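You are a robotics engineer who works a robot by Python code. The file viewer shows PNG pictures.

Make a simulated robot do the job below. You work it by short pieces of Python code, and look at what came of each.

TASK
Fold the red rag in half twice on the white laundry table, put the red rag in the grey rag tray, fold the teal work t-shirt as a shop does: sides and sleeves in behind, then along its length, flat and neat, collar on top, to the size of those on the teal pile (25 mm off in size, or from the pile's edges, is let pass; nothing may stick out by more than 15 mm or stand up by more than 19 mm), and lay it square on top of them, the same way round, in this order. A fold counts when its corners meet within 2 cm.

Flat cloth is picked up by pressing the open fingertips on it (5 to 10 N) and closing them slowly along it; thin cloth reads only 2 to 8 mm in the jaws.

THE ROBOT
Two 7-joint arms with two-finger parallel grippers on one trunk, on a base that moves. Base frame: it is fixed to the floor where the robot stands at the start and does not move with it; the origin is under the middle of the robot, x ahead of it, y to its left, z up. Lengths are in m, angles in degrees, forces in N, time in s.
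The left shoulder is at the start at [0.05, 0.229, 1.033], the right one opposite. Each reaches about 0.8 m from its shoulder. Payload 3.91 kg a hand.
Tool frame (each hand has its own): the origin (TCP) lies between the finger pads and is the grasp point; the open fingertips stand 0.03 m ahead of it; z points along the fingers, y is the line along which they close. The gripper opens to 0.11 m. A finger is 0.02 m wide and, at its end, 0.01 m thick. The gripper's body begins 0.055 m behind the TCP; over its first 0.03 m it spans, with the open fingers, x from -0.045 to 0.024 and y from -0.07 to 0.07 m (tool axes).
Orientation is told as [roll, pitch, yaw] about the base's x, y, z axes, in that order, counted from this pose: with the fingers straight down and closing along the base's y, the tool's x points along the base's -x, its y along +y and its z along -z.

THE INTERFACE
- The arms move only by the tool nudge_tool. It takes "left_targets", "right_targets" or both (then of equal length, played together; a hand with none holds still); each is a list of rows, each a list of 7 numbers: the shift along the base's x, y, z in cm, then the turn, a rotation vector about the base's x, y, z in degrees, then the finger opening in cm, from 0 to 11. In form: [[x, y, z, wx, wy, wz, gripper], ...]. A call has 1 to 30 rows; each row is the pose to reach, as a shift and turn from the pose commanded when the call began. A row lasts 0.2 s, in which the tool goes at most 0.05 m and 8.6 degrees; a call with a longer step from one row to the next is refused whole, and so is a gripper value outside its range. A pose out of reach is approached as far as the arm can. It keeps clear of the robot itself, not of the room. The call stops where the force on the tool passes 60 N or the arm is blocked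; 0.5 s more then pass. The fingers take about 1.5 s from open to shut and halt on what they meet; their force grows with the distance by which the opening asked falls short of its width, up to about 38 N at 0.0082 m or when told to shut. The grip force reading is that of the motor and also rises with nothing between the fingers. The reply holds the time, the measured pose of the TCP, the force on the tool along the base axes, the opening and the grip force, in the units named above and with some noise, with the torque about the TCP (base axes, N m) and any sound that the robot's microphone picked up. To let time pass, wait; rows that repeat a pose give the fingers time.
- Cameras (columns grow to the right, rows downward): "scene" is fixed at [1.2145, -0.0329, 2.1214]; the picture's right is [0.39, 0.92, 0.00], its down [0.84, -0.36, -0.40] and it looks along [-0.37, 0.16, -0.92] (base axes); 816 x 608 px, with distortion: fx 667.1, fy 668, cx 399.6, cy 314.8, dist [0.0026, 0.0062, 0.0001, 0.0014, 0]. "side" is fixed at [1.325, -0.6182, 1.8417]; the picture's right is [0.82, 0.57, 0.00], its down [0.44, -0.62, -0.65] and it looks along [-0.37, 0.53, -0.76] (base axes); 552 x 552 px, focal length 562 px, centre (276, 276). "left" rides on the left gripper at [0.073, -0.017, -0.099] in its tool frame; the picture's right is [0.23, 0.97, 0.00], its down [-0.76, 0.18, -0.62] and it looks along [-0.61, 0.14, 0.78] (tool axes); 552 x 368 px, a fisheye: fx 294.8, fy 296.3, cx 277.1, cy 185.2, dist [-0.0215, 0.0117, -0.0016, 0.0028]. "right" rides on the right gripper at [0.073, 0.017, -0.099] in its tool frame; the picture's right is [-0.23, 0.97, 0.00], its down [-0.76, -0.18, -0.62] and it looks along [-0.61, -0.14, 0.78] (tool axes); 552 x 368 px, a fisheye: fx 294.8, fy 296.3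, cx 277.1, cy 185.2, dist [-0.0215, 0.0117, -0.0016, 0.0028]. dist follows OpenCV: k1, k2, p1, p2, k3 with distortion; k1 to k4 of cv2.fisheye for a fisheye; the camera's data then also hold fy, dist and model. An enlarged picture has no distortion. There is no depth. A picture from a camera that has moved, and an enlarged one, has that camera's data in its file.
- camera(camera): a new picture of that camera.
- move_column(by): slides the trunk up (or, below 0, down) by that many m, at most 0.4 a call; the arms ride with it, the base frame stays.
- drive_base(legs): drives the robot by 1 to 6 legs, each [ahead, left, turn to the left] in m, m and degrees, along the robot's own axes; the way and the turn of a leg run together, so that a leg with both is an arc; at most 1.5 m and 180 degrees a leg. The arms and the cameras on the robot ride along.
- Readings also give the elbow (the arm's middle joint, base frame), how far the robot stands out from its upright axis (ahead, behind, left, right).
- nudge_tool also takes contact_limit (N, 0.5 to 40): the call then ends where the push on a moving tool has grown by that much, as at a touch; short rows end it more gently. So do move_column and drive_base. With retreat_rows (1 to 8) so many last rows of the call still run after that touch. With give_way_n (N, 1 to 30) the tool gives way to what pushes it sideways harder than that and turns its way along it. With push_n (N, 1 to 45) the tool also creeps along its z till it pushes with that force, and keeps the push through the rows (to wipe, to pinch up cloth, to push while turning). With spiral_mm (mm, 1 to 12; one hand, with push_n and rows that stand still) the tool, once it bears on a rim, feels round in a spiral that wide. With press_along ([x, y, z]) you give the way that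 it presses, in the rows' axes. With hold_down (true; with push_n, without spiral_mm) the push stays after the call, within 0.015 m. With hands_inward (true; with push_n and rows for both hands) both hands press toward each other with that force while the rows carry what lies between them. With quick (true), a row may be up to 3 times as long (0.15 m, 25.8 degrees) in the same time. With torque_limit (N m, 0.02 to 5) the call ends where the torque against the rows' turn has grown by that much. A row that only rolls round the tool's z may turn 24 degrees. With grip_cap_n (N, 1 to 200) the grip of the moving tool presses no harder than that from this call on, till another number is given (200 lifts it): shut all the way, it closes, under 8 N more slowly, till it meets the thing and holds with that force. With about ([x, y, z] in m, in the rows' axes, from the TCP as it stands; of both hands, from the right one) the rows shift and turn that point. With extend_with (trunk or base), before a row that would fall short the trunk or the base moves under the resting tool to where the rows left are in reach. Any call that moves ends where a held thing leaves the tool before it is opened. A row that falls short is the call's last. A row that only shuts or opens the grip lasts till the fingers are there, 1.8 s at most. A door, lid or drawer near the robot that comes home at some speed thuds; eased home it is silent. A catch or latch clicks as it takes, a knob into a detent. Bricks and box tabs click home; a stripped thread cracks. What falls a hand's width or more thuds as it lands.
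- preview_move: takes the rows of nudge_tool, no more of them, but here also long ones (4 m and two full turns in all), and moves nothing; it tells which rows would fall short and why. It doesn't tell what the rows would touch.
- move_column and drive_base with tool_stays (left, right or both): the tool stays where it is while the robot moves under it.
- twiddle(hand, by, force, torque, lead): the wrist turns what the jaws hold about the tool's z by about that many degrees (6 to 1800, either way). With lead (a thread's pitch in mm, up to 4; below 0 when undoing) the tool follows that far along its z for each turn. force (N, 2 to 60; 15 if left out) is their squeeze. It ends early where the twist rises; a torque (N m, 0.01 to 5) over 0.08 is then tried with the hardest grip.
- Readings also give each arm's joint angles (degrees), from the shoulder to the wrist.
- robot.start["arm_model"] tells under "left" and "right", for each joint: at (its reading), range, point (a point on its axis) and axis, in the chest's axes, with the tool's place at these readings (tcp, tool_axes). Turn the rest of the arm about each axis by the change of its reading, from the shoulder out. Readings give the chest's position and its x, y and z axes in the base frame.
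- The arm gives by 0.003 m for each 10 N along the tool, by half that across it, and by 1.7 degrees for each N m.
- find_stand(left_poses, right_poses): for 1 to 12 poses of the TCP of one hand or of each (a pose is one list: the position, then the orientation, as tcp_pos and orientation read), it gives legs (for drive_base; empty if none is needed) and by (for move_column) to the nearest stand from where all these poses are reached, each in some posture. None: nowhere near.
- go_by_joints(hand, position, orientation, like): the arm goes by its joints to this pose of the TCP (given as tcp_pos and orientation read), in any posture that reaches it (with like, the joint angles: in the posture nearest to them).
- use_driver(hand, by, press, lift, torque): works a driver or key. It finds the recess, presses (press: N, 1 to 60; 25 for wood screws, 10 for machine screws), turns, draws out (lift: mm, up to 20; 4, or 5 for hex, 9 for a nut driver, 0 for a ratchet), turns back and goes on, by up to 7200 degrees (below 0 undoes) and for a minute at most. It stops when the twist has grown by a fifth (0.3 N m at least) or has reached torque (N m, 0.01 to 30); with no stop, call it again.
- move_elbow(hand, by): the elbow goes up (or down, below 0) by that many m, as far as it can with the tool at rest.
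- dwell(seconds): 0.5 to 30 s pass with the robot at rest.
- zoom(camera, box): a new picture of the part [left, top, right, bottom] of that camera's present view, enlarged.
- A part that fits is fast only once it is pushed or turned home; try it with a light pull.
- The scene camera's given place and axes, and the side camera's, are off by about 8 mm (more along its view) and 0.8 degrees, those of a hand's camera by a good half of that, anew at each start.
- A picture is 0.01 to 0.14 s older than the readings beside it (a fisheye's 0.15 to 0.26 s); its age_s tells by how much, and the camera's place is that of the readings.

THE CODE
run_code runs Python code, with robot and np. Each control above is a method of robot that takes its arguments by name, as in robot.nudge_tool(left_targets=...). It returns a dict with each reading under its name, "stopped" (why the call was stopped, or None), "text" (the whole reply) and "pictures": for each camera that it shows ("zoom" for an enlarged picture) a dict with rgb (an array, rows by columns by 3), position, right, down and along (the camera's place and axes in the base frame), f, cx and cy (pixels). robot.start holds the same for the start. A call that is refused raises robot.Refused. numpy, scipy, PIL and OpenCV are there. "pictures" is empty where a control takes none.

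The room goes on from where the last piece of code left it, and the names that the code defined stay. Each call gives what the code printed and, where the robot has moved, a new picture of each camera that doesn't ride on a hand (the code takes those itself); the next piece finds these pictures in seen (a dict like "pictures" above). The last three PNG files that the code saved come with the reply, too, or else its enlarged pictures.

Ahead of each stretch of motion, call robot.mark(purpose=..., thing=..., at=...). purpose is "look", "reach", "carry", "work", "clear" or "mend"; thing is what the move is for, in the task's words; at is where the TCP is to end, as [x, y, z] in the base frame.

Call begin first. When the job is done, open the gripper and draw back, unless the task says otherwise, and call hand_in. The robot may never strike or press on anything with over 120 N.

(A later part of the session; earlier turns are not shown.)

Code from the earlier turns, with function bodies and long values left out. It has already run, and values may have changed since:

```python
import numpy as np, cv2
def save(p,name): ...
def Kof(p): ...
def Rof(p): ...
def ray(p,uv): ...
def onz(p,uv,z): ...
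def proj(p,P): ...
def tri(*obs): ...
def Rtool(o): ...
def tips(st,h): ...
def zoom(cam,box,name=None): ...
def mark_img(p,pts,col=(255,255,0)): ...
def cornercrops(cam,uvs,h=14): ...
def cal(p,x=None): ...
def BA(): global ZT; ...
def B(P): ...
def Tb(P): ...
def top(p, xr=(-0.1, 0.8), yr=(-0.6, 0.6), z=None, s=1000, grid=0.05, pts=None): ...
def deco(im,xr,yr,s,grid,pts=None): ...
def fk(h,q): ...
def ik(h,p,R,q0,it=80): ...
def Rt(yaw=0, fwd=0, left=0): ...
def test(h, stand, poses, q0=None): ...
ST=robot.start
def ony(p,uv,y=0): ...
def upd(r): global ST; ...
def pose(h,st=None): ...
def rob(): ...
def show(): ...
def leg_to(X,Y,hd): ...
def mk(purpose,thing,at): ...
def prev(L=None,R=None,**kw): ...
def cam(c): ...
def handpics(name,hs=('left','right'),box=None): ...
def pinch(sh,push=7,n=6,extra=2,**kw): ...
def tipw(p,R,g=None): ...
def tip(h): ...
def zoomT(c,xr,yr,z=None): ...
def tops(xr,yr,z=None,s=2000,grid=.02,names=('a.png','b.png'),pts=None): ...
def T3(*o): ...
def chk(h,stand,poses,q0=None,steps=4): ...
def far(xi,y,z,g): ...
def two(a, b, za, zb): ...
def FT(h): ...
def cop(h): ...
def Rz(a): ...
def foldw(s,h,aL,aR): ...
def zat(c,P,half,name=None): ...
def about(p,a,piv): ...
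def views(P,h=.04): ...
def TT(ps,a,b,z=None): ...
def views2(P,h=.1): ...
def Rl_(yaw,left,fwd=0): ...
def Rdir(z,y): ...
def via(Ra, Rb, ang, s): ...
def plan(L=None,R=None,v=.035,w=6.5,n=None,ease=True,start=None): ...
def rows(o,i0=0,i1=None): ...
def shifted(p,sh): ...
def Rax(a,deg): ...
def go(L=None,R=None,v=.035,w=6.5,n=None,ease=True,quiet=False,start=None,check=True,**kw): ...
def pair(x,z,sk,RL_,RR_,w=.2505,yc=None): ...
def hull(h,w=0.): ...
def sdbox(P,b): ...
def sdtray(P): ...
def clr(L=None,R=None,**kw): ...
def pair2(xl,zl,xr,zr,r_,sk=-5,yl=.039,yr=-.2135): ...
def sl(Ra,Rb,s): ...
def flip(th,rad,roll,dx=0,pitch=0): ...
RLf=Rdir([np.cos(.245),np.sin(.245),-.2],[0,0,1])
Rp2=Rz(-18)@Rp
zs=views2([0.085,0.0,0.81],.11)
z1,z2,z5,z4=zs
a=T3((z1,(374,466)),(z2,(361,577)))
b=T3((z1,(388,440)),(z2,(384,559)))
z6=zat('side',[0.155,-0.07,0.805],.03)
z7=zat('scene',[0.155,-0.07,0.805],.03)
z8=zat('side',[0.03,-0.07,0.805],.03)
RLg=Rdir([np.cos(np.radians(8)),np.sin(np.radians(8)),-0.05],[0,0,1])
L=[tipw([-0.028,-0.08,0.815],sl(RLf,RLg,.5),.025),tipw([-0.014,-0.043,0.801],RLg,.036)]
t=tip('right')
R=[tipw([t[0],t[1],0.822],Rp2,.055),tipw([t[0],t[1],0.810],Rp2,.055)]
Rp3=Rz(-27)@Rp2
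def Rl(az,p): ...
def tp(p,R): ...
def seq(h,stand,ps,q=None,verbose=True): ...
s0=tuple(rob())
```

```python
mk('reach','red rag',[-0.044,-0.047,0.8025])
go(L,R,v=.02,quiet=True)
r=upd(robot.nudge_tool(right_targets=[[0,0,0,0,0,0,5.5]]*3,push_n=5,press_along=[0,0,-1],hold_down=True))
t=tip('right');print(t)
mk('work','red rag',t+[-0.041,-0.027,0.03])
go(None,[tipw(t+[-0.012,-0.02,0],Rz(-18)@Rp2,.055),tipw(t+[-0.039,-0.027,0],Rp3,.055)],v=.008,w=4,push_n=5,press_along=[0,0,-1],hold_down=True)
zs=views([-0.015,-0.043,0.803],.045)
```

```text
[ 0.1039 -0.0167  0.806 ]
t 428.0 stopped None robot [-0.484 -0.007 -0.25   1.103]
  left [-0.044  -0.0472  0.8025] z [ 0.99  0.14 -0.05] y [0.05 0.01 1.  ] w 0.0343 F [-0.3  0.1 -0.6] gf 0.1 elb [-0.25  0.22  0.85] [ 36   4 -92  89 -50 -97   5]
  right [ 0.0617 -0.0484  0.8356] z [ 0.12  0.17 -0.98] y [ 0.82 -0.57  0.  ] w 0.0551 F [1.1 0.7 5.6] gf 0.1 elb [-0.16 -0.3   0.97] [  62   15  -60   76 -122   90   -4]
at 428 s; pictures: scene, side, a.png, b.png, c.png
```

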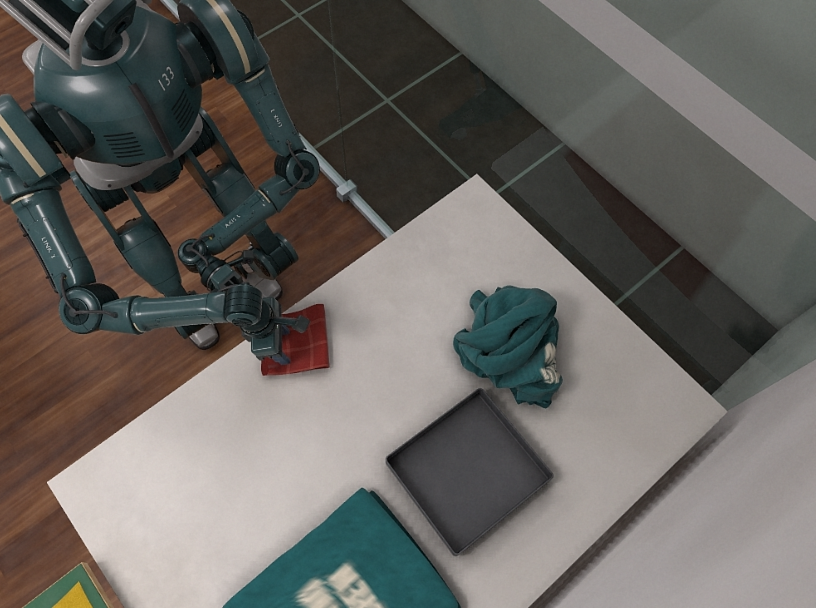

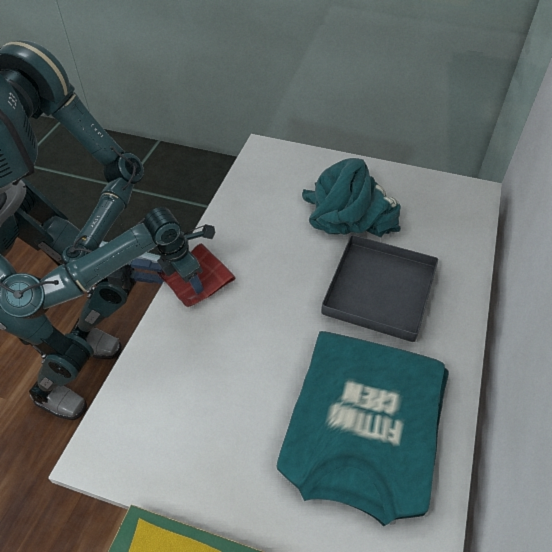

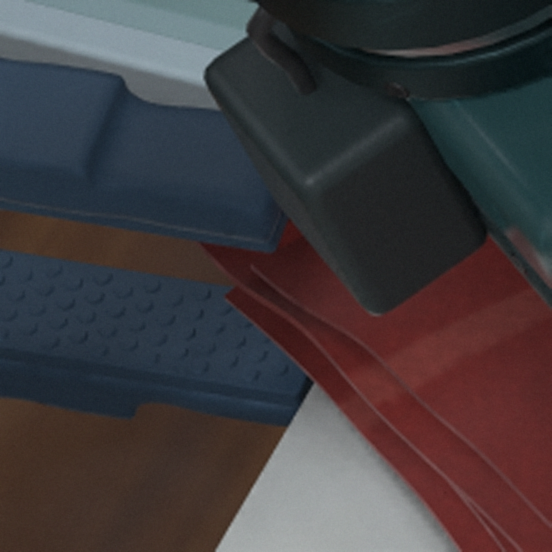

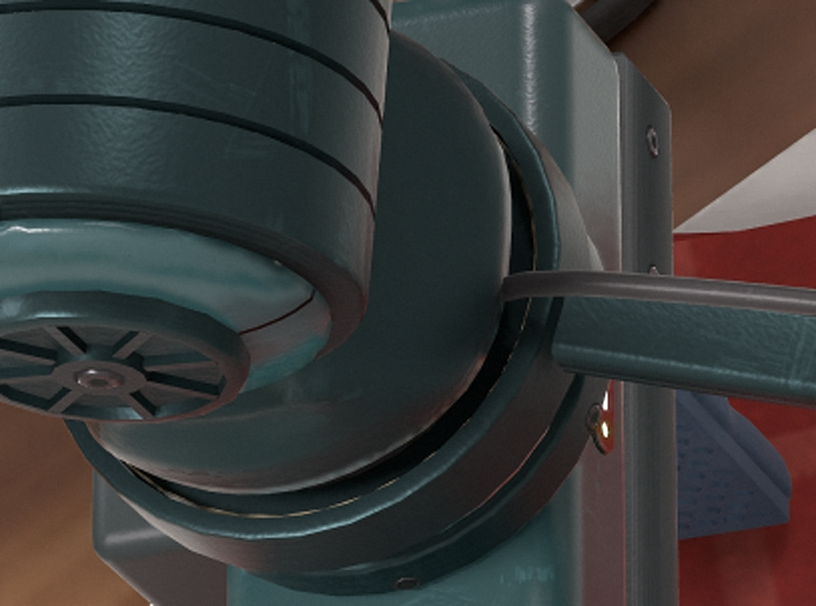

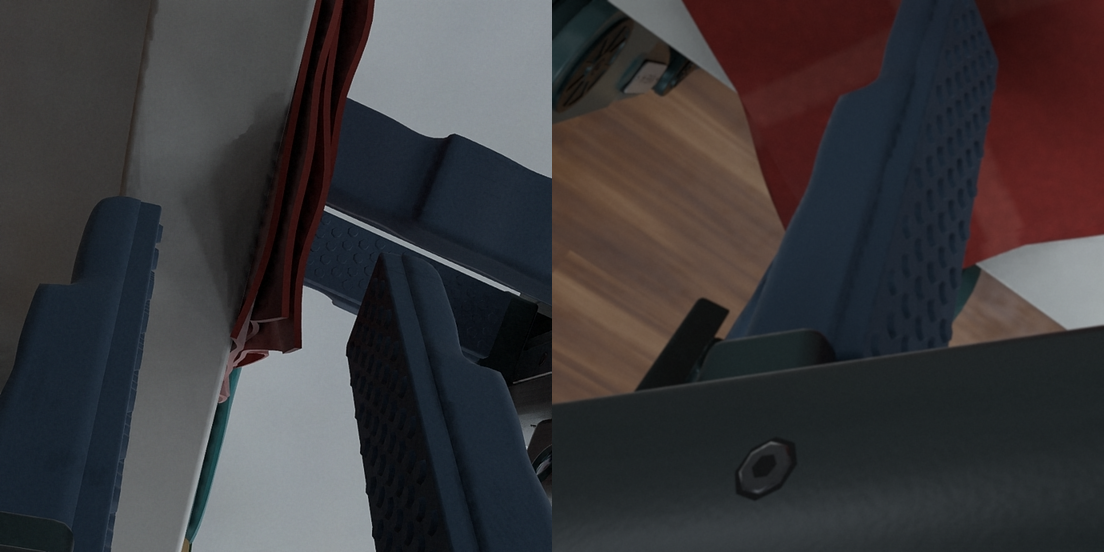

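```python
z1,z2,z5,z4=zs
print(T3((z1,(226,296)),(z5,(231,338))),T3((z1,(250,266)),(z5,(301,349))),T3((z1,(195,240)),(z5,(287,320))))
print(tip('left'))
p,R=pose('left')
for nm,z in (('side',z1),('left',z5)):
    print(nm,[np.array(proj(cal(z),B([p+R@np.array([x,y,.03])]))).ravel().round() for x in (-.01,.01) for y in (-.0172,.0172)])
print(Tb(onz(cal(z1),(315,382),ZT)),Tb(onz(cal(z1),(217,550),ZT)))
```

```text
(array([-0.0234, -0.0482,  0.7986]), array([0.0019, 0.0019])) (array([-0.0157, -0.0509,  0.8115]), array([0.0021, 0.0021])) (array([-0.0295, -0.042 ,  0.8053]), array([0.0003, 0.0003]))
[-0.0143 -0.0429  0.8011]
side [array([275., 399.]), array([251., 263.]), array([312., 306.]), array([289., 168.])]
left [array([151., 310.]), array([342., 347.]), array([171., 207.]), array([377., 250.])]
[-0.0022 -0.0575  0.798 ] [-0.0021 -0.0933  0.798 ]
at 428 s; pictures: none, as the robot has not moved
```

```python
t=tip('right')
mk('work','red rag',t+[-0.017,0.003,0.03])
go(None,[tipw(t+[-0.017,0.003,0],Rp3,.055)],v=.007,push_n=4,press_along=[0,0,-1],hold_down=True)
zs=views([-0.02,-0.043,0.803],.045)
```

```text
t 429.0 stopped None robot [-0.484 -0.007 -0.25   1.103]
  left [-0.044  -0.0473  0.8026] z [ 0.99  0.14 -0.05] y [0.05 0.01 1.  ] w 0.0343 F [-0.4 -0.2 -0.4] gf 0.1 elb [-0.25  0.22  0.85] [ 36   4 -92  89 -50 -97   5]
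  right [ 0.0451 -0.0461  0.8358] z [ 0.12  0.17 -0.98] y [ 0.82 -0.58 -0.  ] w 0.0551 F [ 0.8 -0.4  4.6] gf 0.1 elb [-0.17 -0.3   0.96] [  60   16  -61   81 -122   91   -1]
at 429 s; pictures: scene, side, a.png, b.png, c.png
```

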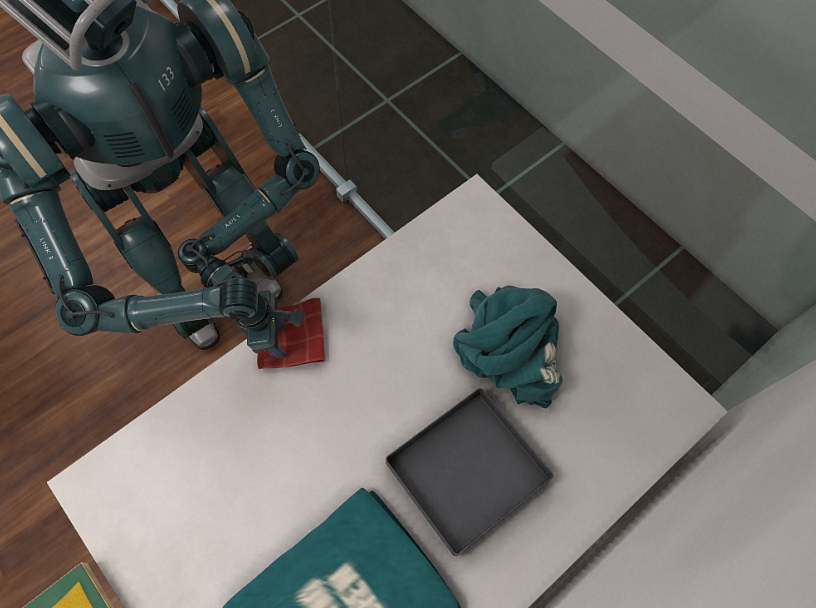

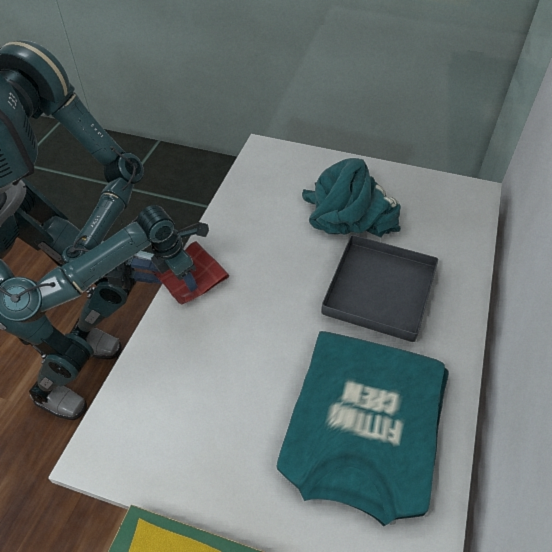

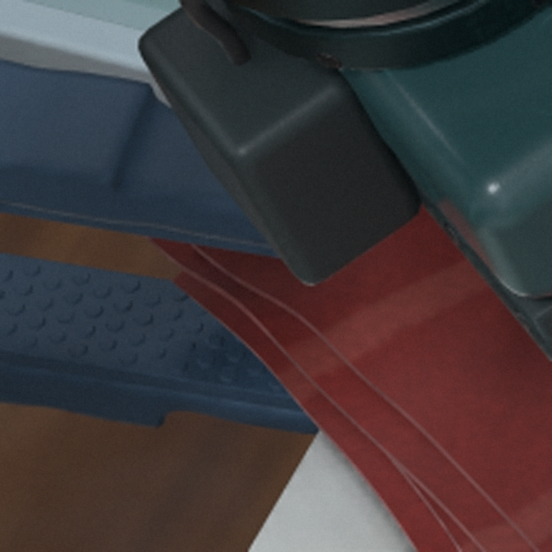

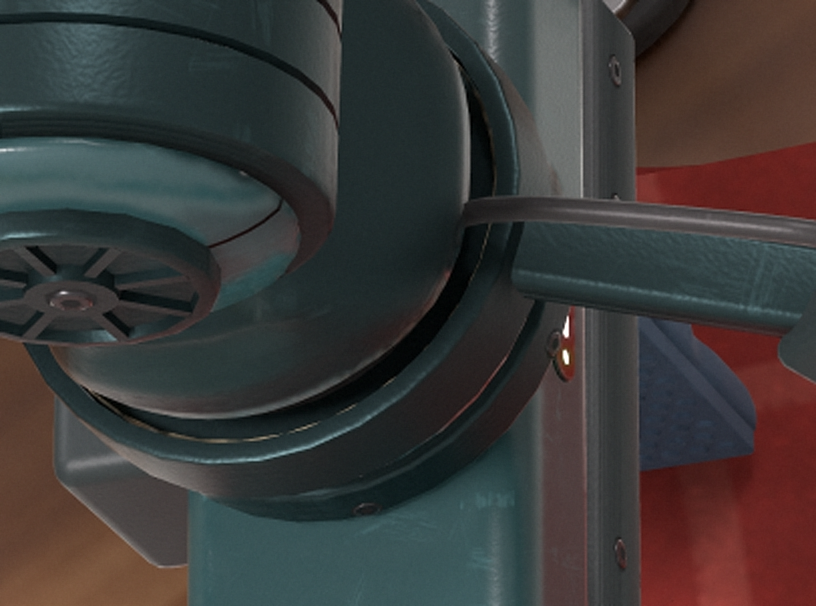

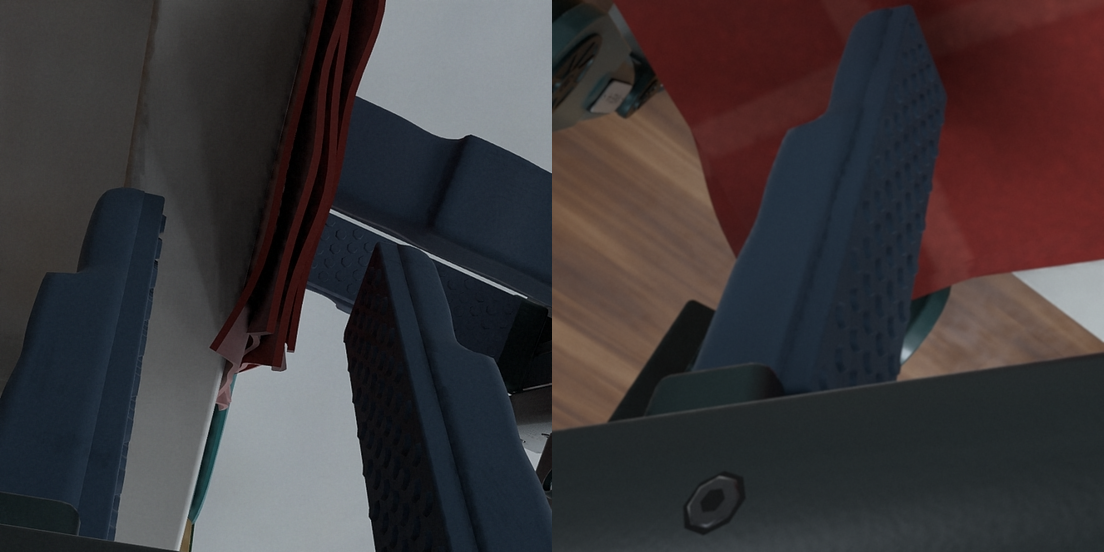

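```python
t=tip('left')
mk('reach','red rag',pose('left')[0])
go([tipw(t+[0,0,.001],RLg,0)],None,n=4,quiet=True)
r=upd(robot.nudge_tool(left_targets=[[0,0,0,0,0,0,0]]));show()
t=tip('right');Rpk=Rt(-95,10,5)
R=[tipw(t+[0.003,-0.003,.035],Rp3,.055),tipw([0.05,-0.14,0.90],sl(Rp3,Rpk,.4),.05),tipw([-0.02,-0.32,0.93],Rpk,.04)]
print(prev(None,R)['text'])
```

```text
t 431.3 stopped None robot [-0.484 -0.007 -0.25   1.103]
  left [-0.0443 -0.0474  0.8037] z [ 0.99  0.13 -0.04] y [0.04 0.01 1.  ] w 0.0043 F [ 0.4 -0.   2.3] gf 37.8 elb [-0.25  0.22  0.85] [ 36   4 -92  90 -51 -96   5]
  right [ 0.0449 -0.0461  0.8358] z [ 0.12  0.17 -0.98] y [ 0.82 -0.58 -0.  ] w 0.0551 F [ 0.9 -0.2  4. ] gf 0.0 elb [-0.17 -0.3   0.96] [  61   16  -61   81 -122   91   -1]
12 rows; every row is in reach
every row is in reach
at 431 s; pictures: scene, side
```

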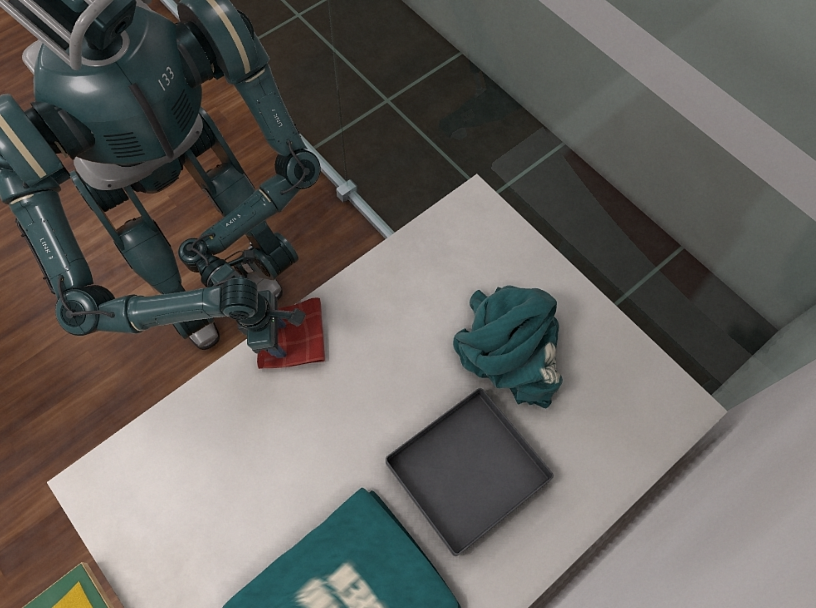

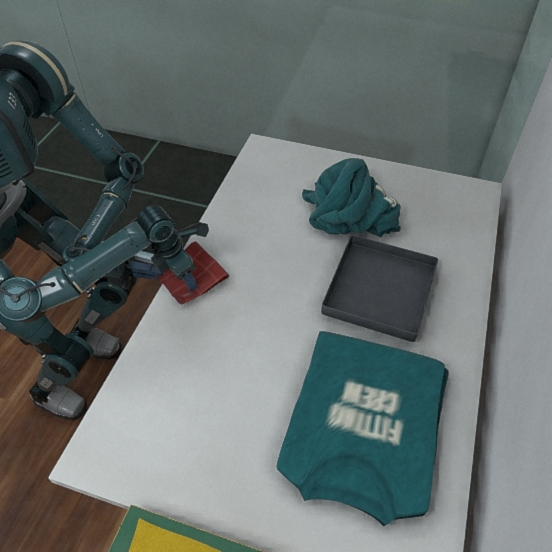

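```python
mk('clear','red rag',[-0.02,-0.32,0.98])
R=[tipw(t+[0.003,-0.003,.035],Rp3,.055),tipw([0.05,-0.14,0.91],sl(Rp3,Rpk,.4),.05),tipw([0.0,-0.32,0.95],Rpk,.04)]
go(None,R)
L=[tipw([-0.008,-0.04,0.845],Rl(8,14),0),tipw([0.025,-0.025,0.915],Rl(8,33),0),tipw([0.105,0.015,0.985],Rl(14,50),0),tipw([0.17,0.07,1.04],Rl(24,55),0),tipw([0.235,0.125,1.05],Rl(33,55),0)]
clr(L);print(prev(L)['text'])
```

```text
t 434.3 stopped None robot [-0.484 -0.007 -0.25   1.102]
  left [-0.0443 -0.0474  0.8037] z [ 0.99  0.13 -0.04] y [0.04 0.01 1.  ] w 0.0043 F [ 0.2 -0.2  2.7] gf 37.8 elb [-0.25  0.22  0.85] [ 36   4 -92  90 -51 -96   5]
  right [-0.0062 -0.3224  0.9769] z [ 0.17  0.08 -0.98] y [ 0.98 -0.09  0.16] w 0.0389 F [-0.3  0.3 -0.2] gf 0.1 elb [-0.27 -0.5   1.05] [ 69  59 -51 103 -99 102 -48]
clear {'left': {'fing-table': 0.014}}
16 rows; every row is in reach
every row is in reach
at 434 s; pictures: scene, side
```

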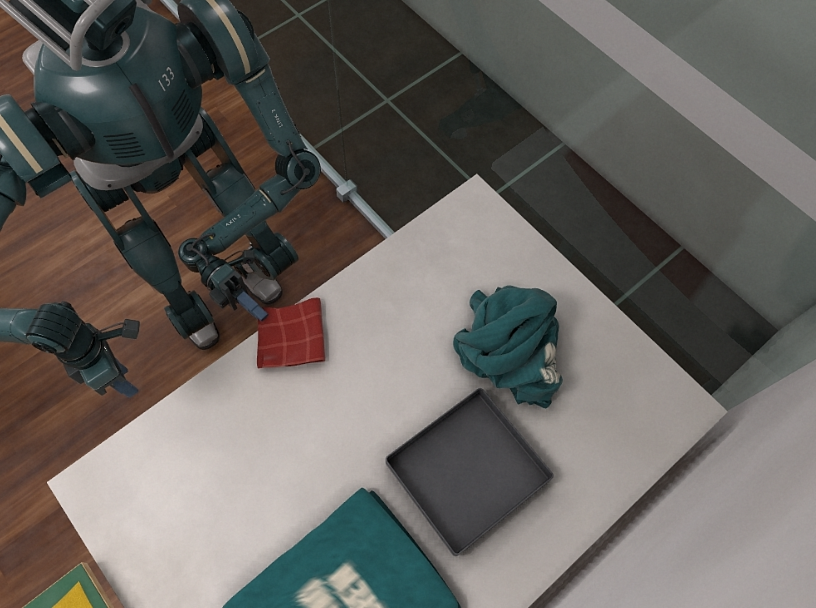

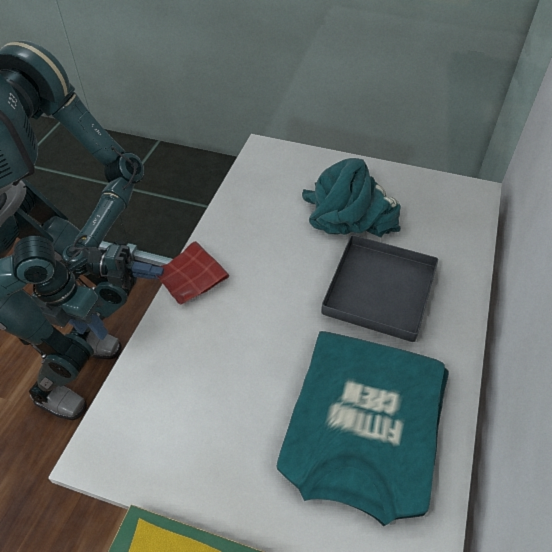

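```python
z=zat('scene',[0.06,-0.03,0.805],.12);ragref=z
mk('carry','red rag',[0.22,0.115,1.075])
go(L,None,v=.02,w=5)
zs=views2([0.25,0.13,0.97],.13)
```

```text
t 439.9 stopped None robot [-0.484 -0.007 -0.25   1.102]
  left [0.221  0.1157 1.0742] z [ 0.48  0.31 -0.82] y [0.69 0.45 0.57] w 0.0043 F [-0.1  0.2 -0.5] gf 38.1 elb [-0.13  0.16  1.12] [ 90  -8 -32  29   7 -94 -39]
  right [-0.0061 -0.3224  0.9768] z [ 0.17  0.08 -0.98] y [ 0.98 -0.09  0.16] w 0.0389 F [-0.2  0.3 -0.2] gf 0.1 elb [-0.27 -0.49  1.05] [ 69  59 -51 103 -99 102 -48]
Traceback (most recent call last):
  File "code180", line 4, in <module>
    zs=views2([0.25,0.13,0.97],.13)
  File "code105", line 4, in views2
    z1=zat('side',P,h);z2=zat('scene',P,h);z5=zat('left',P,h*.9);z4=zat('right',P,h*.9)
                                                                    ~~~^^^^^^^^^^^^^^^^
  File "code84", line 4, in zat
    return zoom(c,[max(u[0]-h*a,0),max(u[1]-h,0),min(u[0]+h*a,W),min(u[1]+h,H)],name)
  File "code4", line 10, in zoom
    p=robot.zoom(camera=cam,box=[float(b) for b in box])['pictures']['zoom']; p['cam']=cam
      ~~~~~~~~~~^^^^^^^^^^^^^^^^^^^^^^^^^^^^^^^^^^^^^^^^
Refused: 506.481420091472 is not a number from 0 to 368
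at 441 s; pictures: scene, side, 1106_zoom.png, 1108_zoom.png, 1110_zoom.png
```

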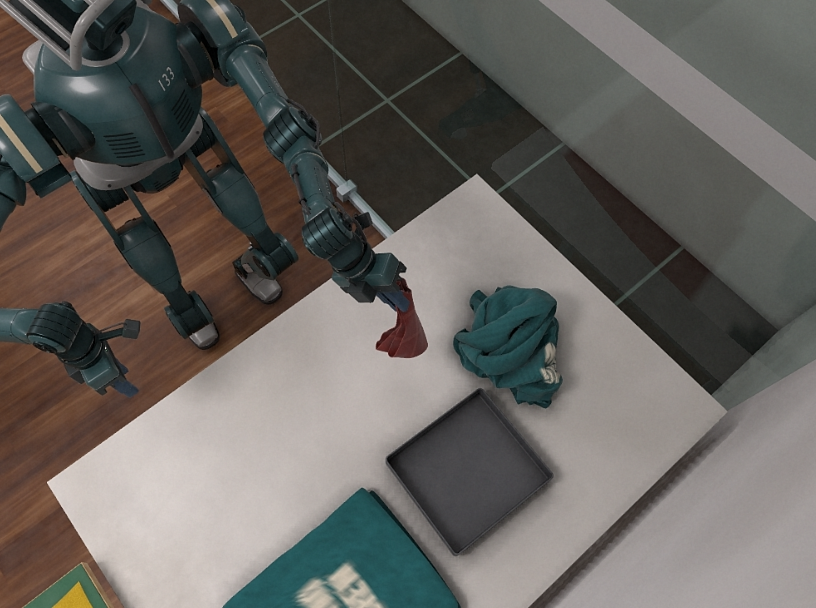

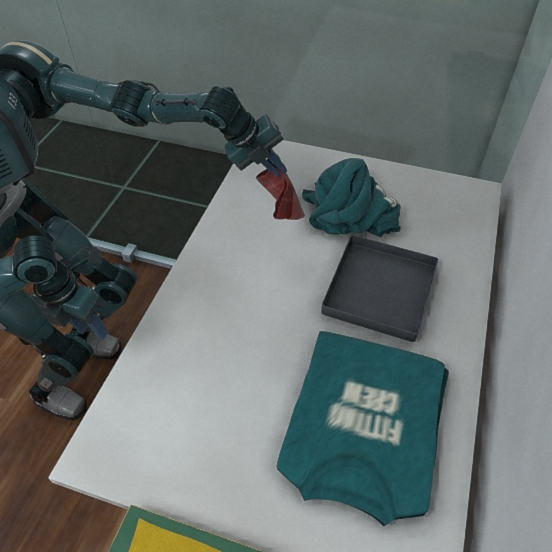

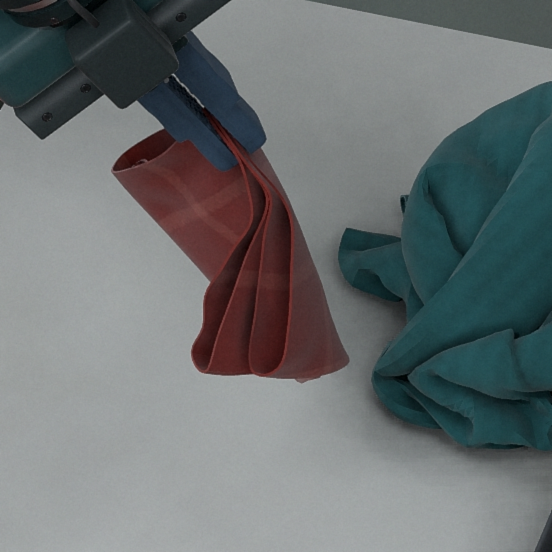

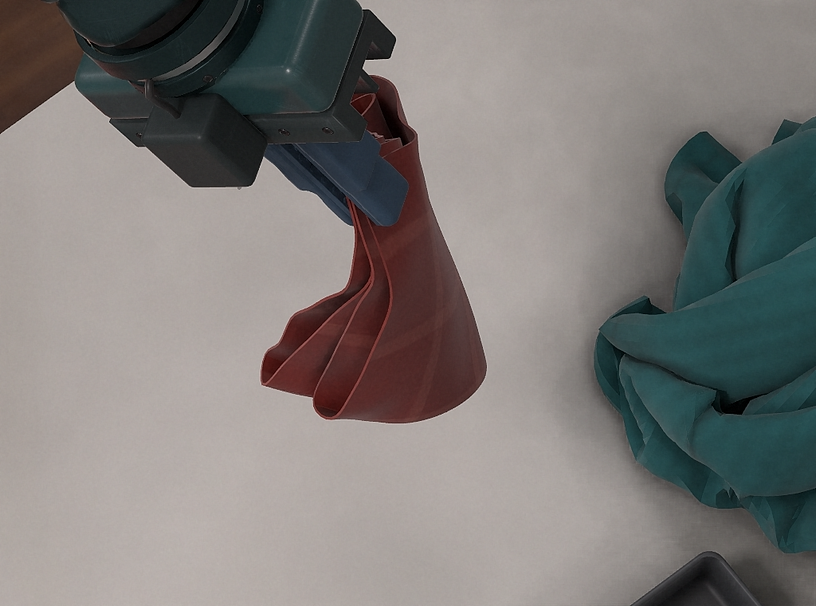

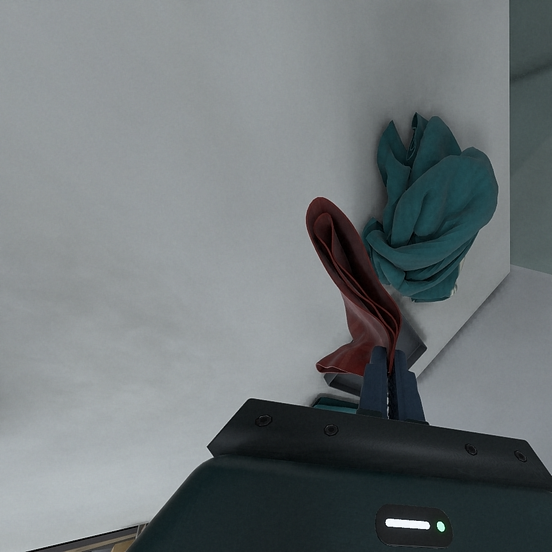

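```python
print(ST['text'][-1500:]); print(Tb(np.zeros(3)))
def sz(c,P,h):
    try: return zat(c,P,h)
    except Exception as e: return cam(c)
def views2(P,h=.1):
    z1=sz('side',P,h);z2=sz('scene',P,h);z5=sz('left',P,h*.9);z4=sz('right',P,h*.9)
    pad=lambda a:np.pad(a,((0,552-a.shape[0]),(0,552-a.shape[1]),(0,0)))
    save(z1['rgb'],'a.png');save(z2['rgb'],'b.png');save(np.hstack([pad(z5['rgb']),pad(z4['rgb'])]),'c.png');return z1,z2,z5,z4
zs=views2([0.25,0.13,0.97],.11)
```

```text
time: 439.9
left_tcp_pos: [0.7715, 0.1675, 1.0742]
left_orientation: [34.5, -0.1, -40.1]
left_ft_force: [-0.2, 0.2, -0.5]
left_wrist_torque: [0.04, -0.04, -0.08]
left_width: 0.0043
left_gripper_force: 38.1
left_joint angles: [90.3, -8.3, -32.2, 29.0, 7.3, -93.8, -39.4]
left_elbow: [0.4228, 0.112, 1.1212]
right_tcp_pos: [0.6828, -0.3179, 0.9768]
right_orientation: [9.5, 5.6, -77.4]
right_ft_force: [-0.3, 0.2, -0.2]
right_wrist_torque: [0.0, -0.07, 0.0]
right_width: 0.0389
right_gripper_force: 0.1
right_joint angles: [68.7, 59.1, -50.9, 102.6, -99.0, 101.5, -47.5]
right_elbow: [0.482, -0.5599, 1.0522]
left joints allow a turn about the tool's z of: [140.0, -220.0]
trunk travel left (down, up): [-0.322, 0.181]
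robot x, y, heading: [0.1331, -0.1567, 16.8]
stands out: [0.73, 0.3, 0.3, 0.56]
chest position: [0.1338, -0.1573, 1.1025]
chest axes: [[0.9568, 0.2909, 0.0], [-0.2909, 0.9568, 0.0001], [0.0, -0.0001, 1.0]]
[-0.5657  0.1818  0.    ]
at 441 s; pictures: a.png, b.png, c.png
```

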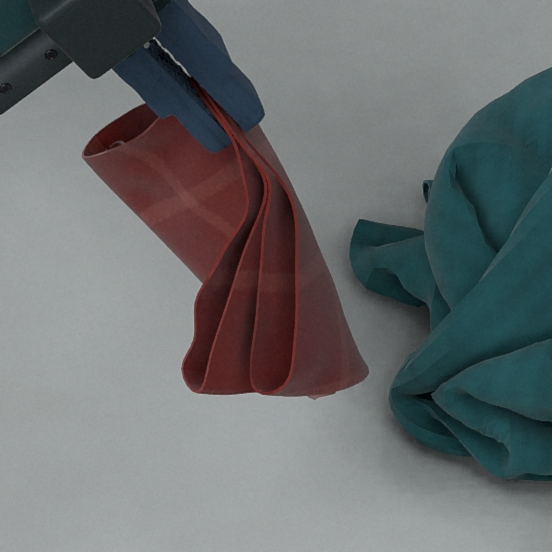

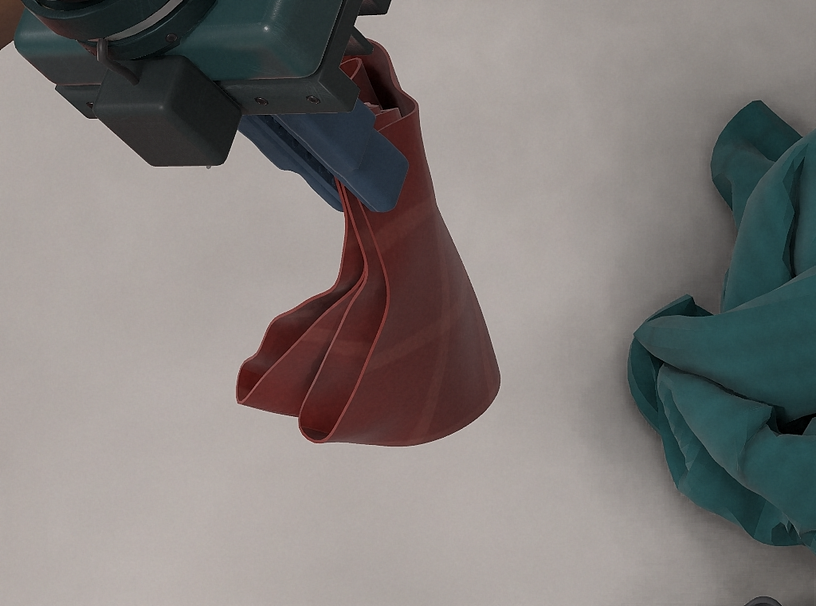

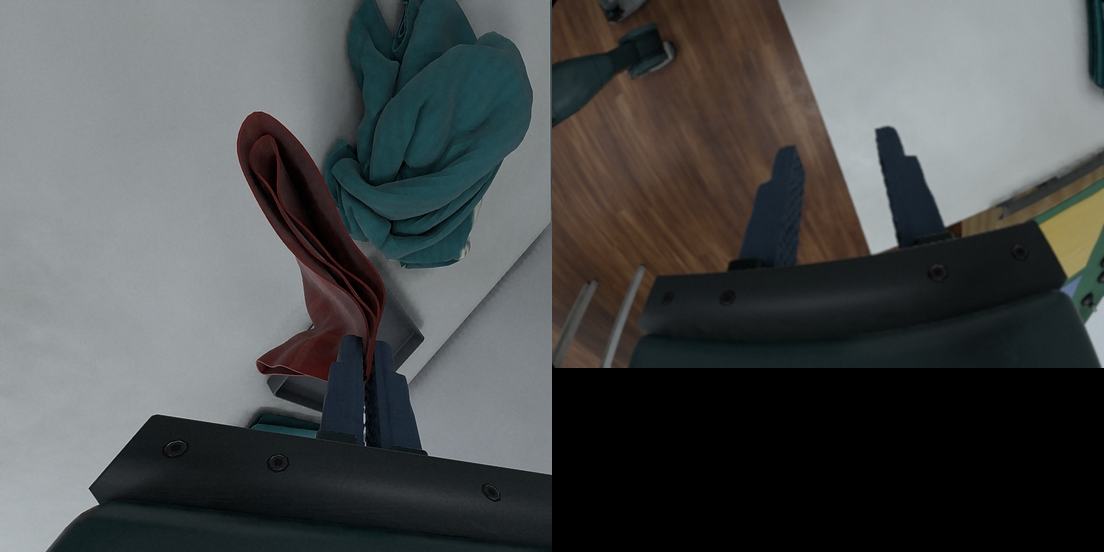

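```python
za=zat('scene',[-0.45,-0.0,0.7],.38);zb=zat('side',[-0.40,-0.0,0.7],.38)
from PIL import Image,ImageDraw
def drawlines(z,lines,name,cols=None):
    im=Image.fromarray(z['rgb']);d=ImageDraw.Draw(im)
    for i,l in enumerate(lines):
        u=np.array(proj(cal(z),B(np.array(l,float)))).reshape(-1,2)
        d.line([tuple(x) for x in u],fill=(cols[i] if cols else (255,255,0)),width=1)
    save(np.array(im),name)
r=rob()
ls=[[[r[0]+.15,r[1]+y,z] for y in np.linspace(-.25,.25,5)] for z in (0.7,0.8,0.9,1.0,1.1)]+[[[r[0]+.15,r[1]+y,z] for z in (0,0.5,1.1)] for y in (-.1,0,.1)]
drawlines(za,ls,'a.png');drawlines(zb,ls,'b.png')
```

```text
at 441 s; pictures: a.png, b.png
```

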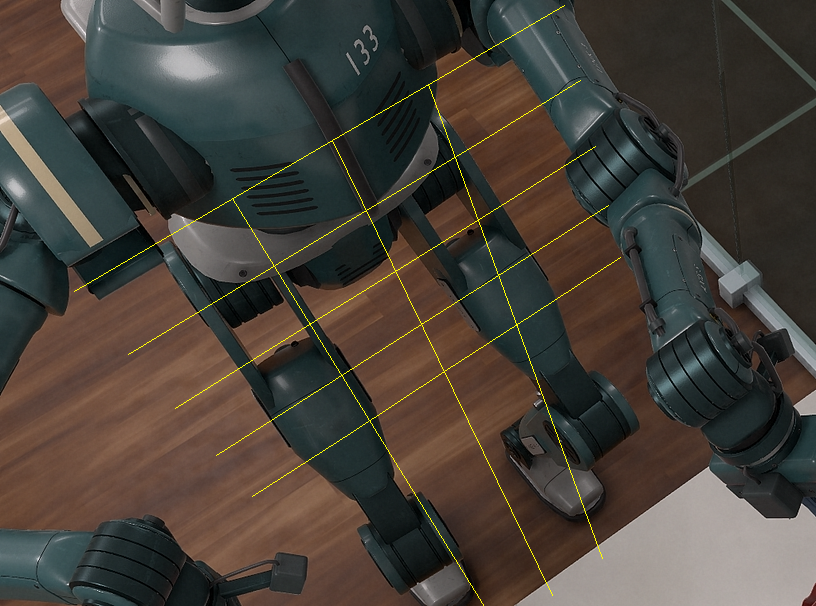

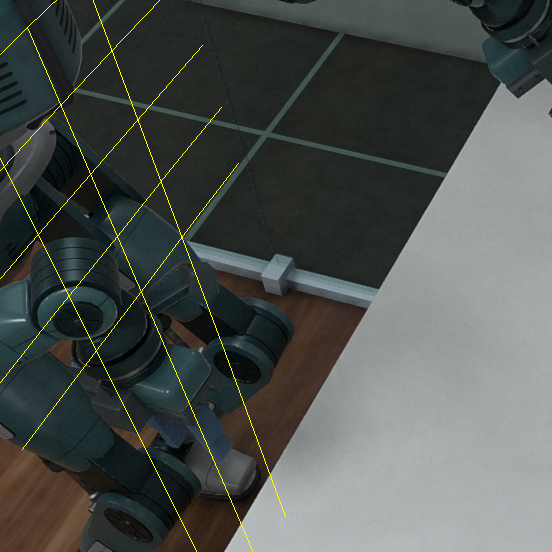

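```python
for nm,a,b in (('knee inner disk',(563,441),(240,368)),('thigh top front',(492,246),(137,207)),('thigh low front',(556,350),(207,283)),('toe',(590,512),(252,490)),('pelvis screw',(427,162),(44,143)),('chest bar bottom',(370,203),(2,150))):
    X,e=T3((za,a),(zb,b));print(nm,(X-[r[0],r[1],0]).round(3),e)
```

```text
knee inner disk [0.165 0.1   0.43 ] [0.0016 0.0016]
thigh top front [0.043 0.143 0.69 ] [0.0089 0.0089]
thigh low front [0.116 0.149 0.549] [0.0013 0.0013]
toe [ 0.064  0.134 -0.009] [0.0007 0.0007]
pelvis screw [-0.043  0.128  0.786] [0.0011 0.0011]
chest bar bottom [0.013 0.03  0.865] [0.0146 0.0146]
at 441 s; pictures: none, as the robot has not moved
```

```python
mk('carry','red rag',[0.505,0.10,1.075])
r=upd(robot.drive_base(legs=[leg_to(-0.19,-0.025,0)]));show()
zs=views2([0.52,0.09,0.92],.17)
```

```text
t 443.6 stopped None robot [-0.192 -0.022  0.05   1.102]
  left [0.5116 0.1022 1.074 ] z [ 0.48  0.31 -0.82] y [0.69 0.45 0.57] w 0.0043 F [-0.2  0.2 -0.5] gf 38.4 elb [0.16 0.15 1.12] [ 90  -8 -32  30   7 -94 -39]
  right [ 0.2871 -0.3371  0.9767] z [ 0.17  0.08 -0.98] y [ 0.98 -0.09  0.16] w 0.0389 F [-0.5  0.5 -0.1] gf 0.1 elb [ 0.02 -0.51  1.05] [ 69  59 -51 103 -99 102 -48]
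at 445 s; pictures: scene, side, a.png, b.png, c.png
```

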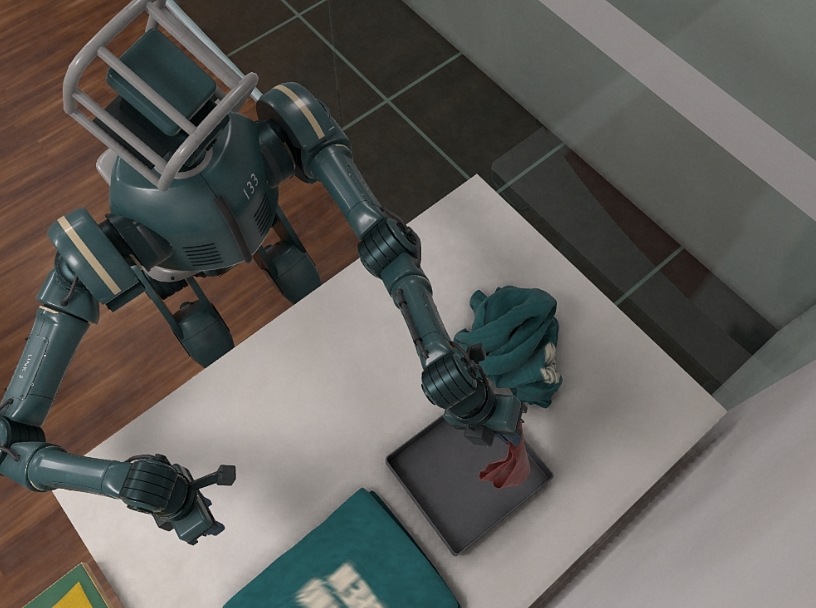

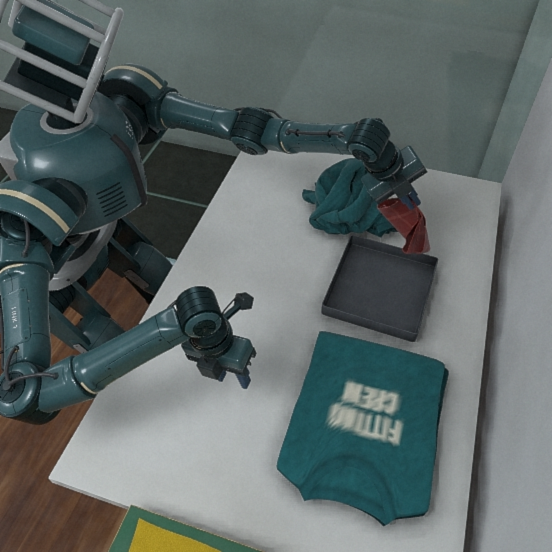

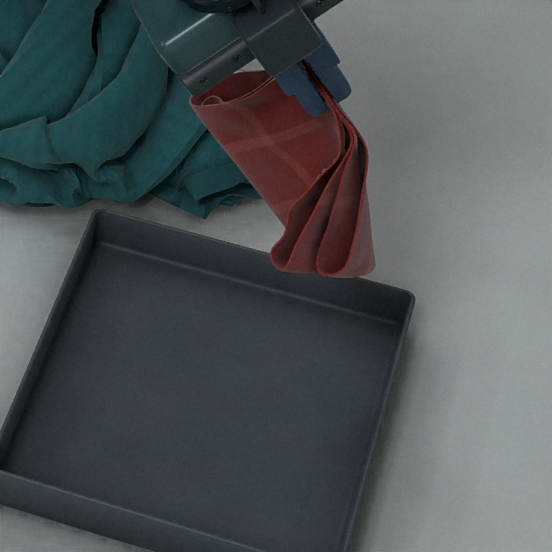

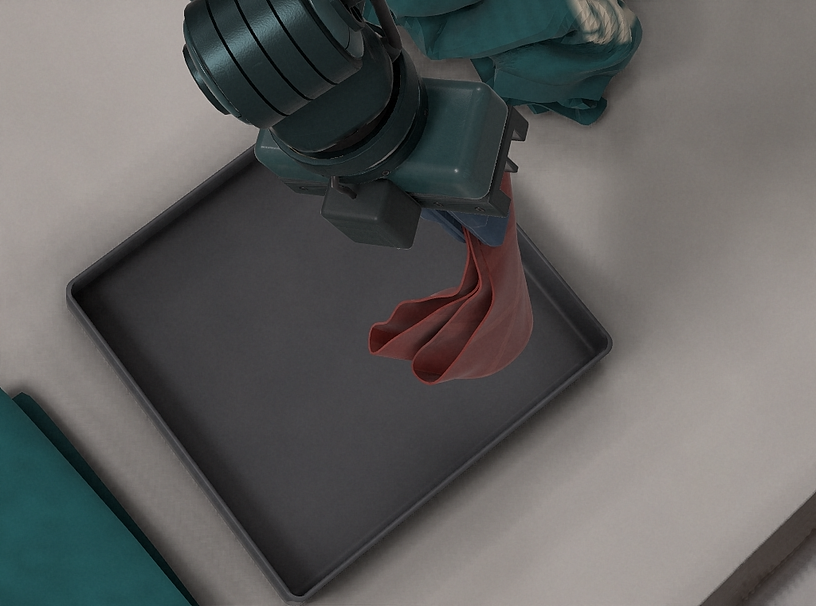

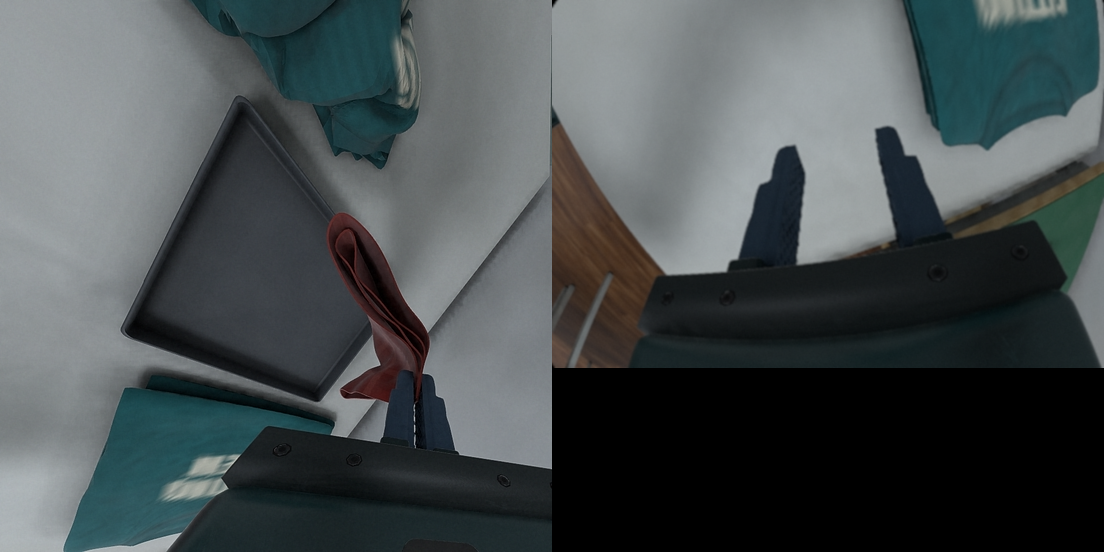

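```python
z1,z2,z5,z4=zs
print('El',T3((z1,(280,270)),(z2,(372,352))),'Eu',T3((z1,(328,275)),(z2,(428,383))),'N',T3((z1,(191,102)),(z5,(338,213))))
print('belly',T3((z1,(374,270)),(z2,(532,335))))
print(tip('left'))
print('floor',T3((z1,(98,243)),(z5,(243,118))))
z6=zat('left',[0.52,0.12,0.95],.09);z7=zat('side',[0.53,0.11,0.95],.09);save(z6['rgb'],'a.png');save(z7['rgb'],'b.png')
```

```text
El (array([0.525 , 0.0461, 0.9708]), array([0.0039, 0.0039])) Eu (array([0.5533, 0.0597, 0.9614]), array([0.0053, 0.0053])) N (array([0.4477, 0.1644, 0.976 ]), array([0.0024, 0.0024]))
belly (array([0.576 , 0.1357, 0.8972]), array([0.0006, 0.0006]))
[0.5258 0.1115 1.0493]
floor (array([0.3989, 0.1921, 0.8061]), array([0., 0.]))
at 445 s; pictures: a.png, b.png
```

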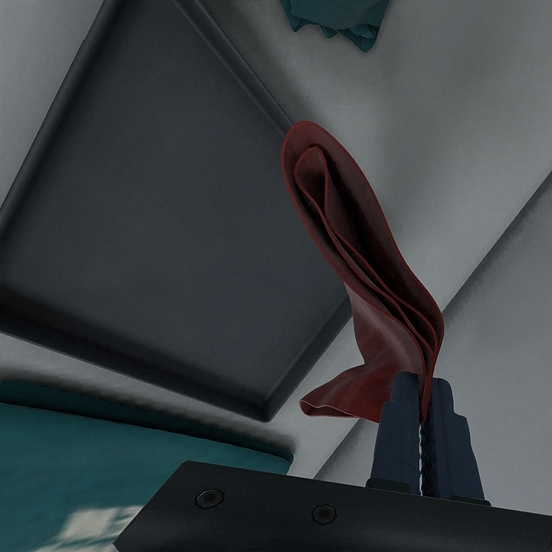

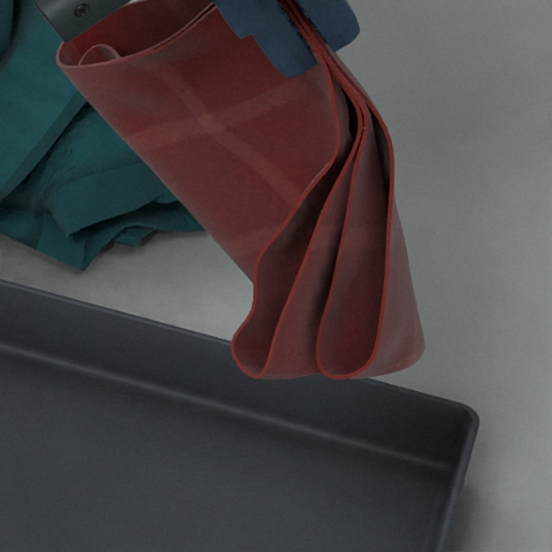

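```python
C=np.array([0.582,0.142,0.803]);d=np.array([np.cos(np.radians(39)),np.sin(np.radians(39)),0])
def arc(hz,z): return C-d*hz+[0,0,z]
La=[tipw([0.543,0.118,1.0],Rl(34,54),0),tipw(arc(.047,.156),Rl(35,53),0),tipw(arc(.093,.133),Rl(36,50),0),tipw(arc(.135,.093),Rl(36,46),0)]
Lb=[tipw(arc(.160,.05),Rl(36,43),0),tipw(arc(.172,.018),Rl(36,41),0)]
clr(La+Lb);print(prev(La+Lb)['text'])
```

```text
clear {'left': {'body-table': 0.026, 'body-pile': 0.034, 'body-tray': 0.005, 'fing-table': 0.015, 'fing-tray': 0.012}}
10 rows; every row is in reach
every row is in reach
at 445 s; pictures: scene, side
```

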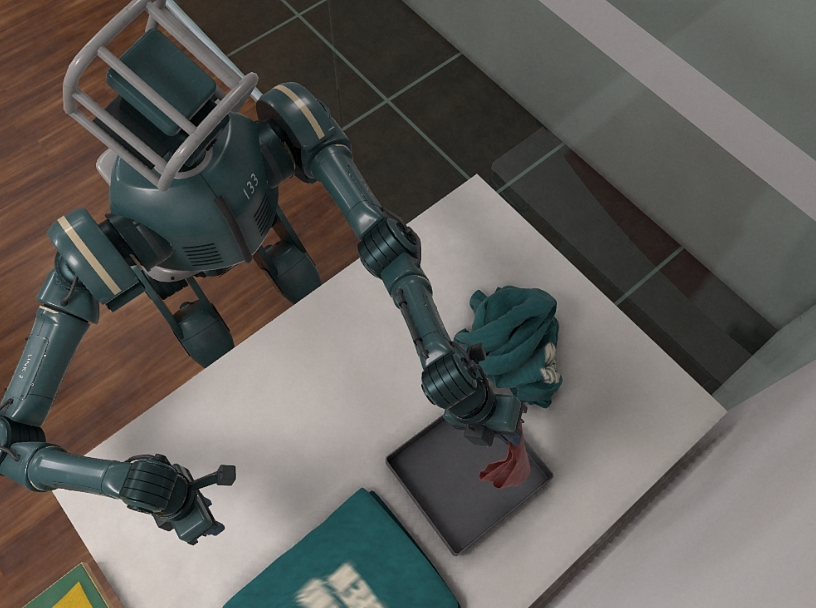

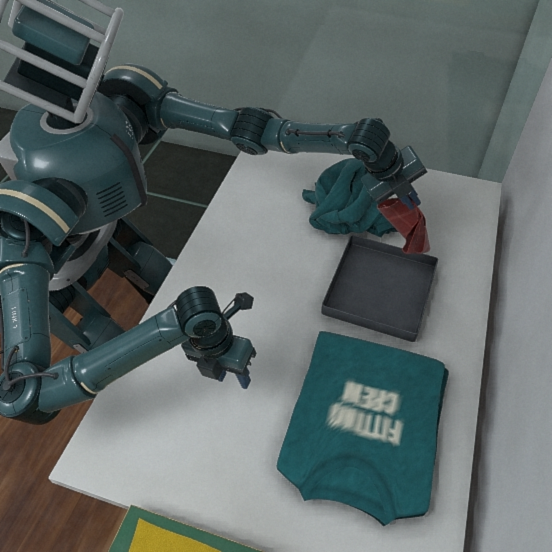

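```python
La[-1]=tipw(arc(.135,.093),Rl(36,48),0)
mk('carry','red rag',La[-1][0])
go(La,None,v=.018)
zs=views2([0.51,0.08,0.84],.14)
```

```text
t 449.3 stopped None robot [-0.191 -0.022  0.05   1.102]
  left [0.4595 0.0449 0.9192] z [ 0.54  0.39 -0.75] y [0.6  0.44 0.67] w 0.0043 F [ 0.   0.  -0.1] gf 37.8 elb [0.14 0.15 0.97] [ 62  -7 -42  58  -5 -97 -22]
  right [ 0.2873 -0.3371  0.9768] z [ 0.17  0.08 -0.98] y [ 0.98 -0.09  0.16] w 0.0389 F [-0.4  0.2 -0.2] gf 0.0 elb [ 0.03 -0.51  1.05] [ 69  59 -51 103 -99 102 -48]
at 450 s; pictures: scene, side, a.png, b.png, c.png
```

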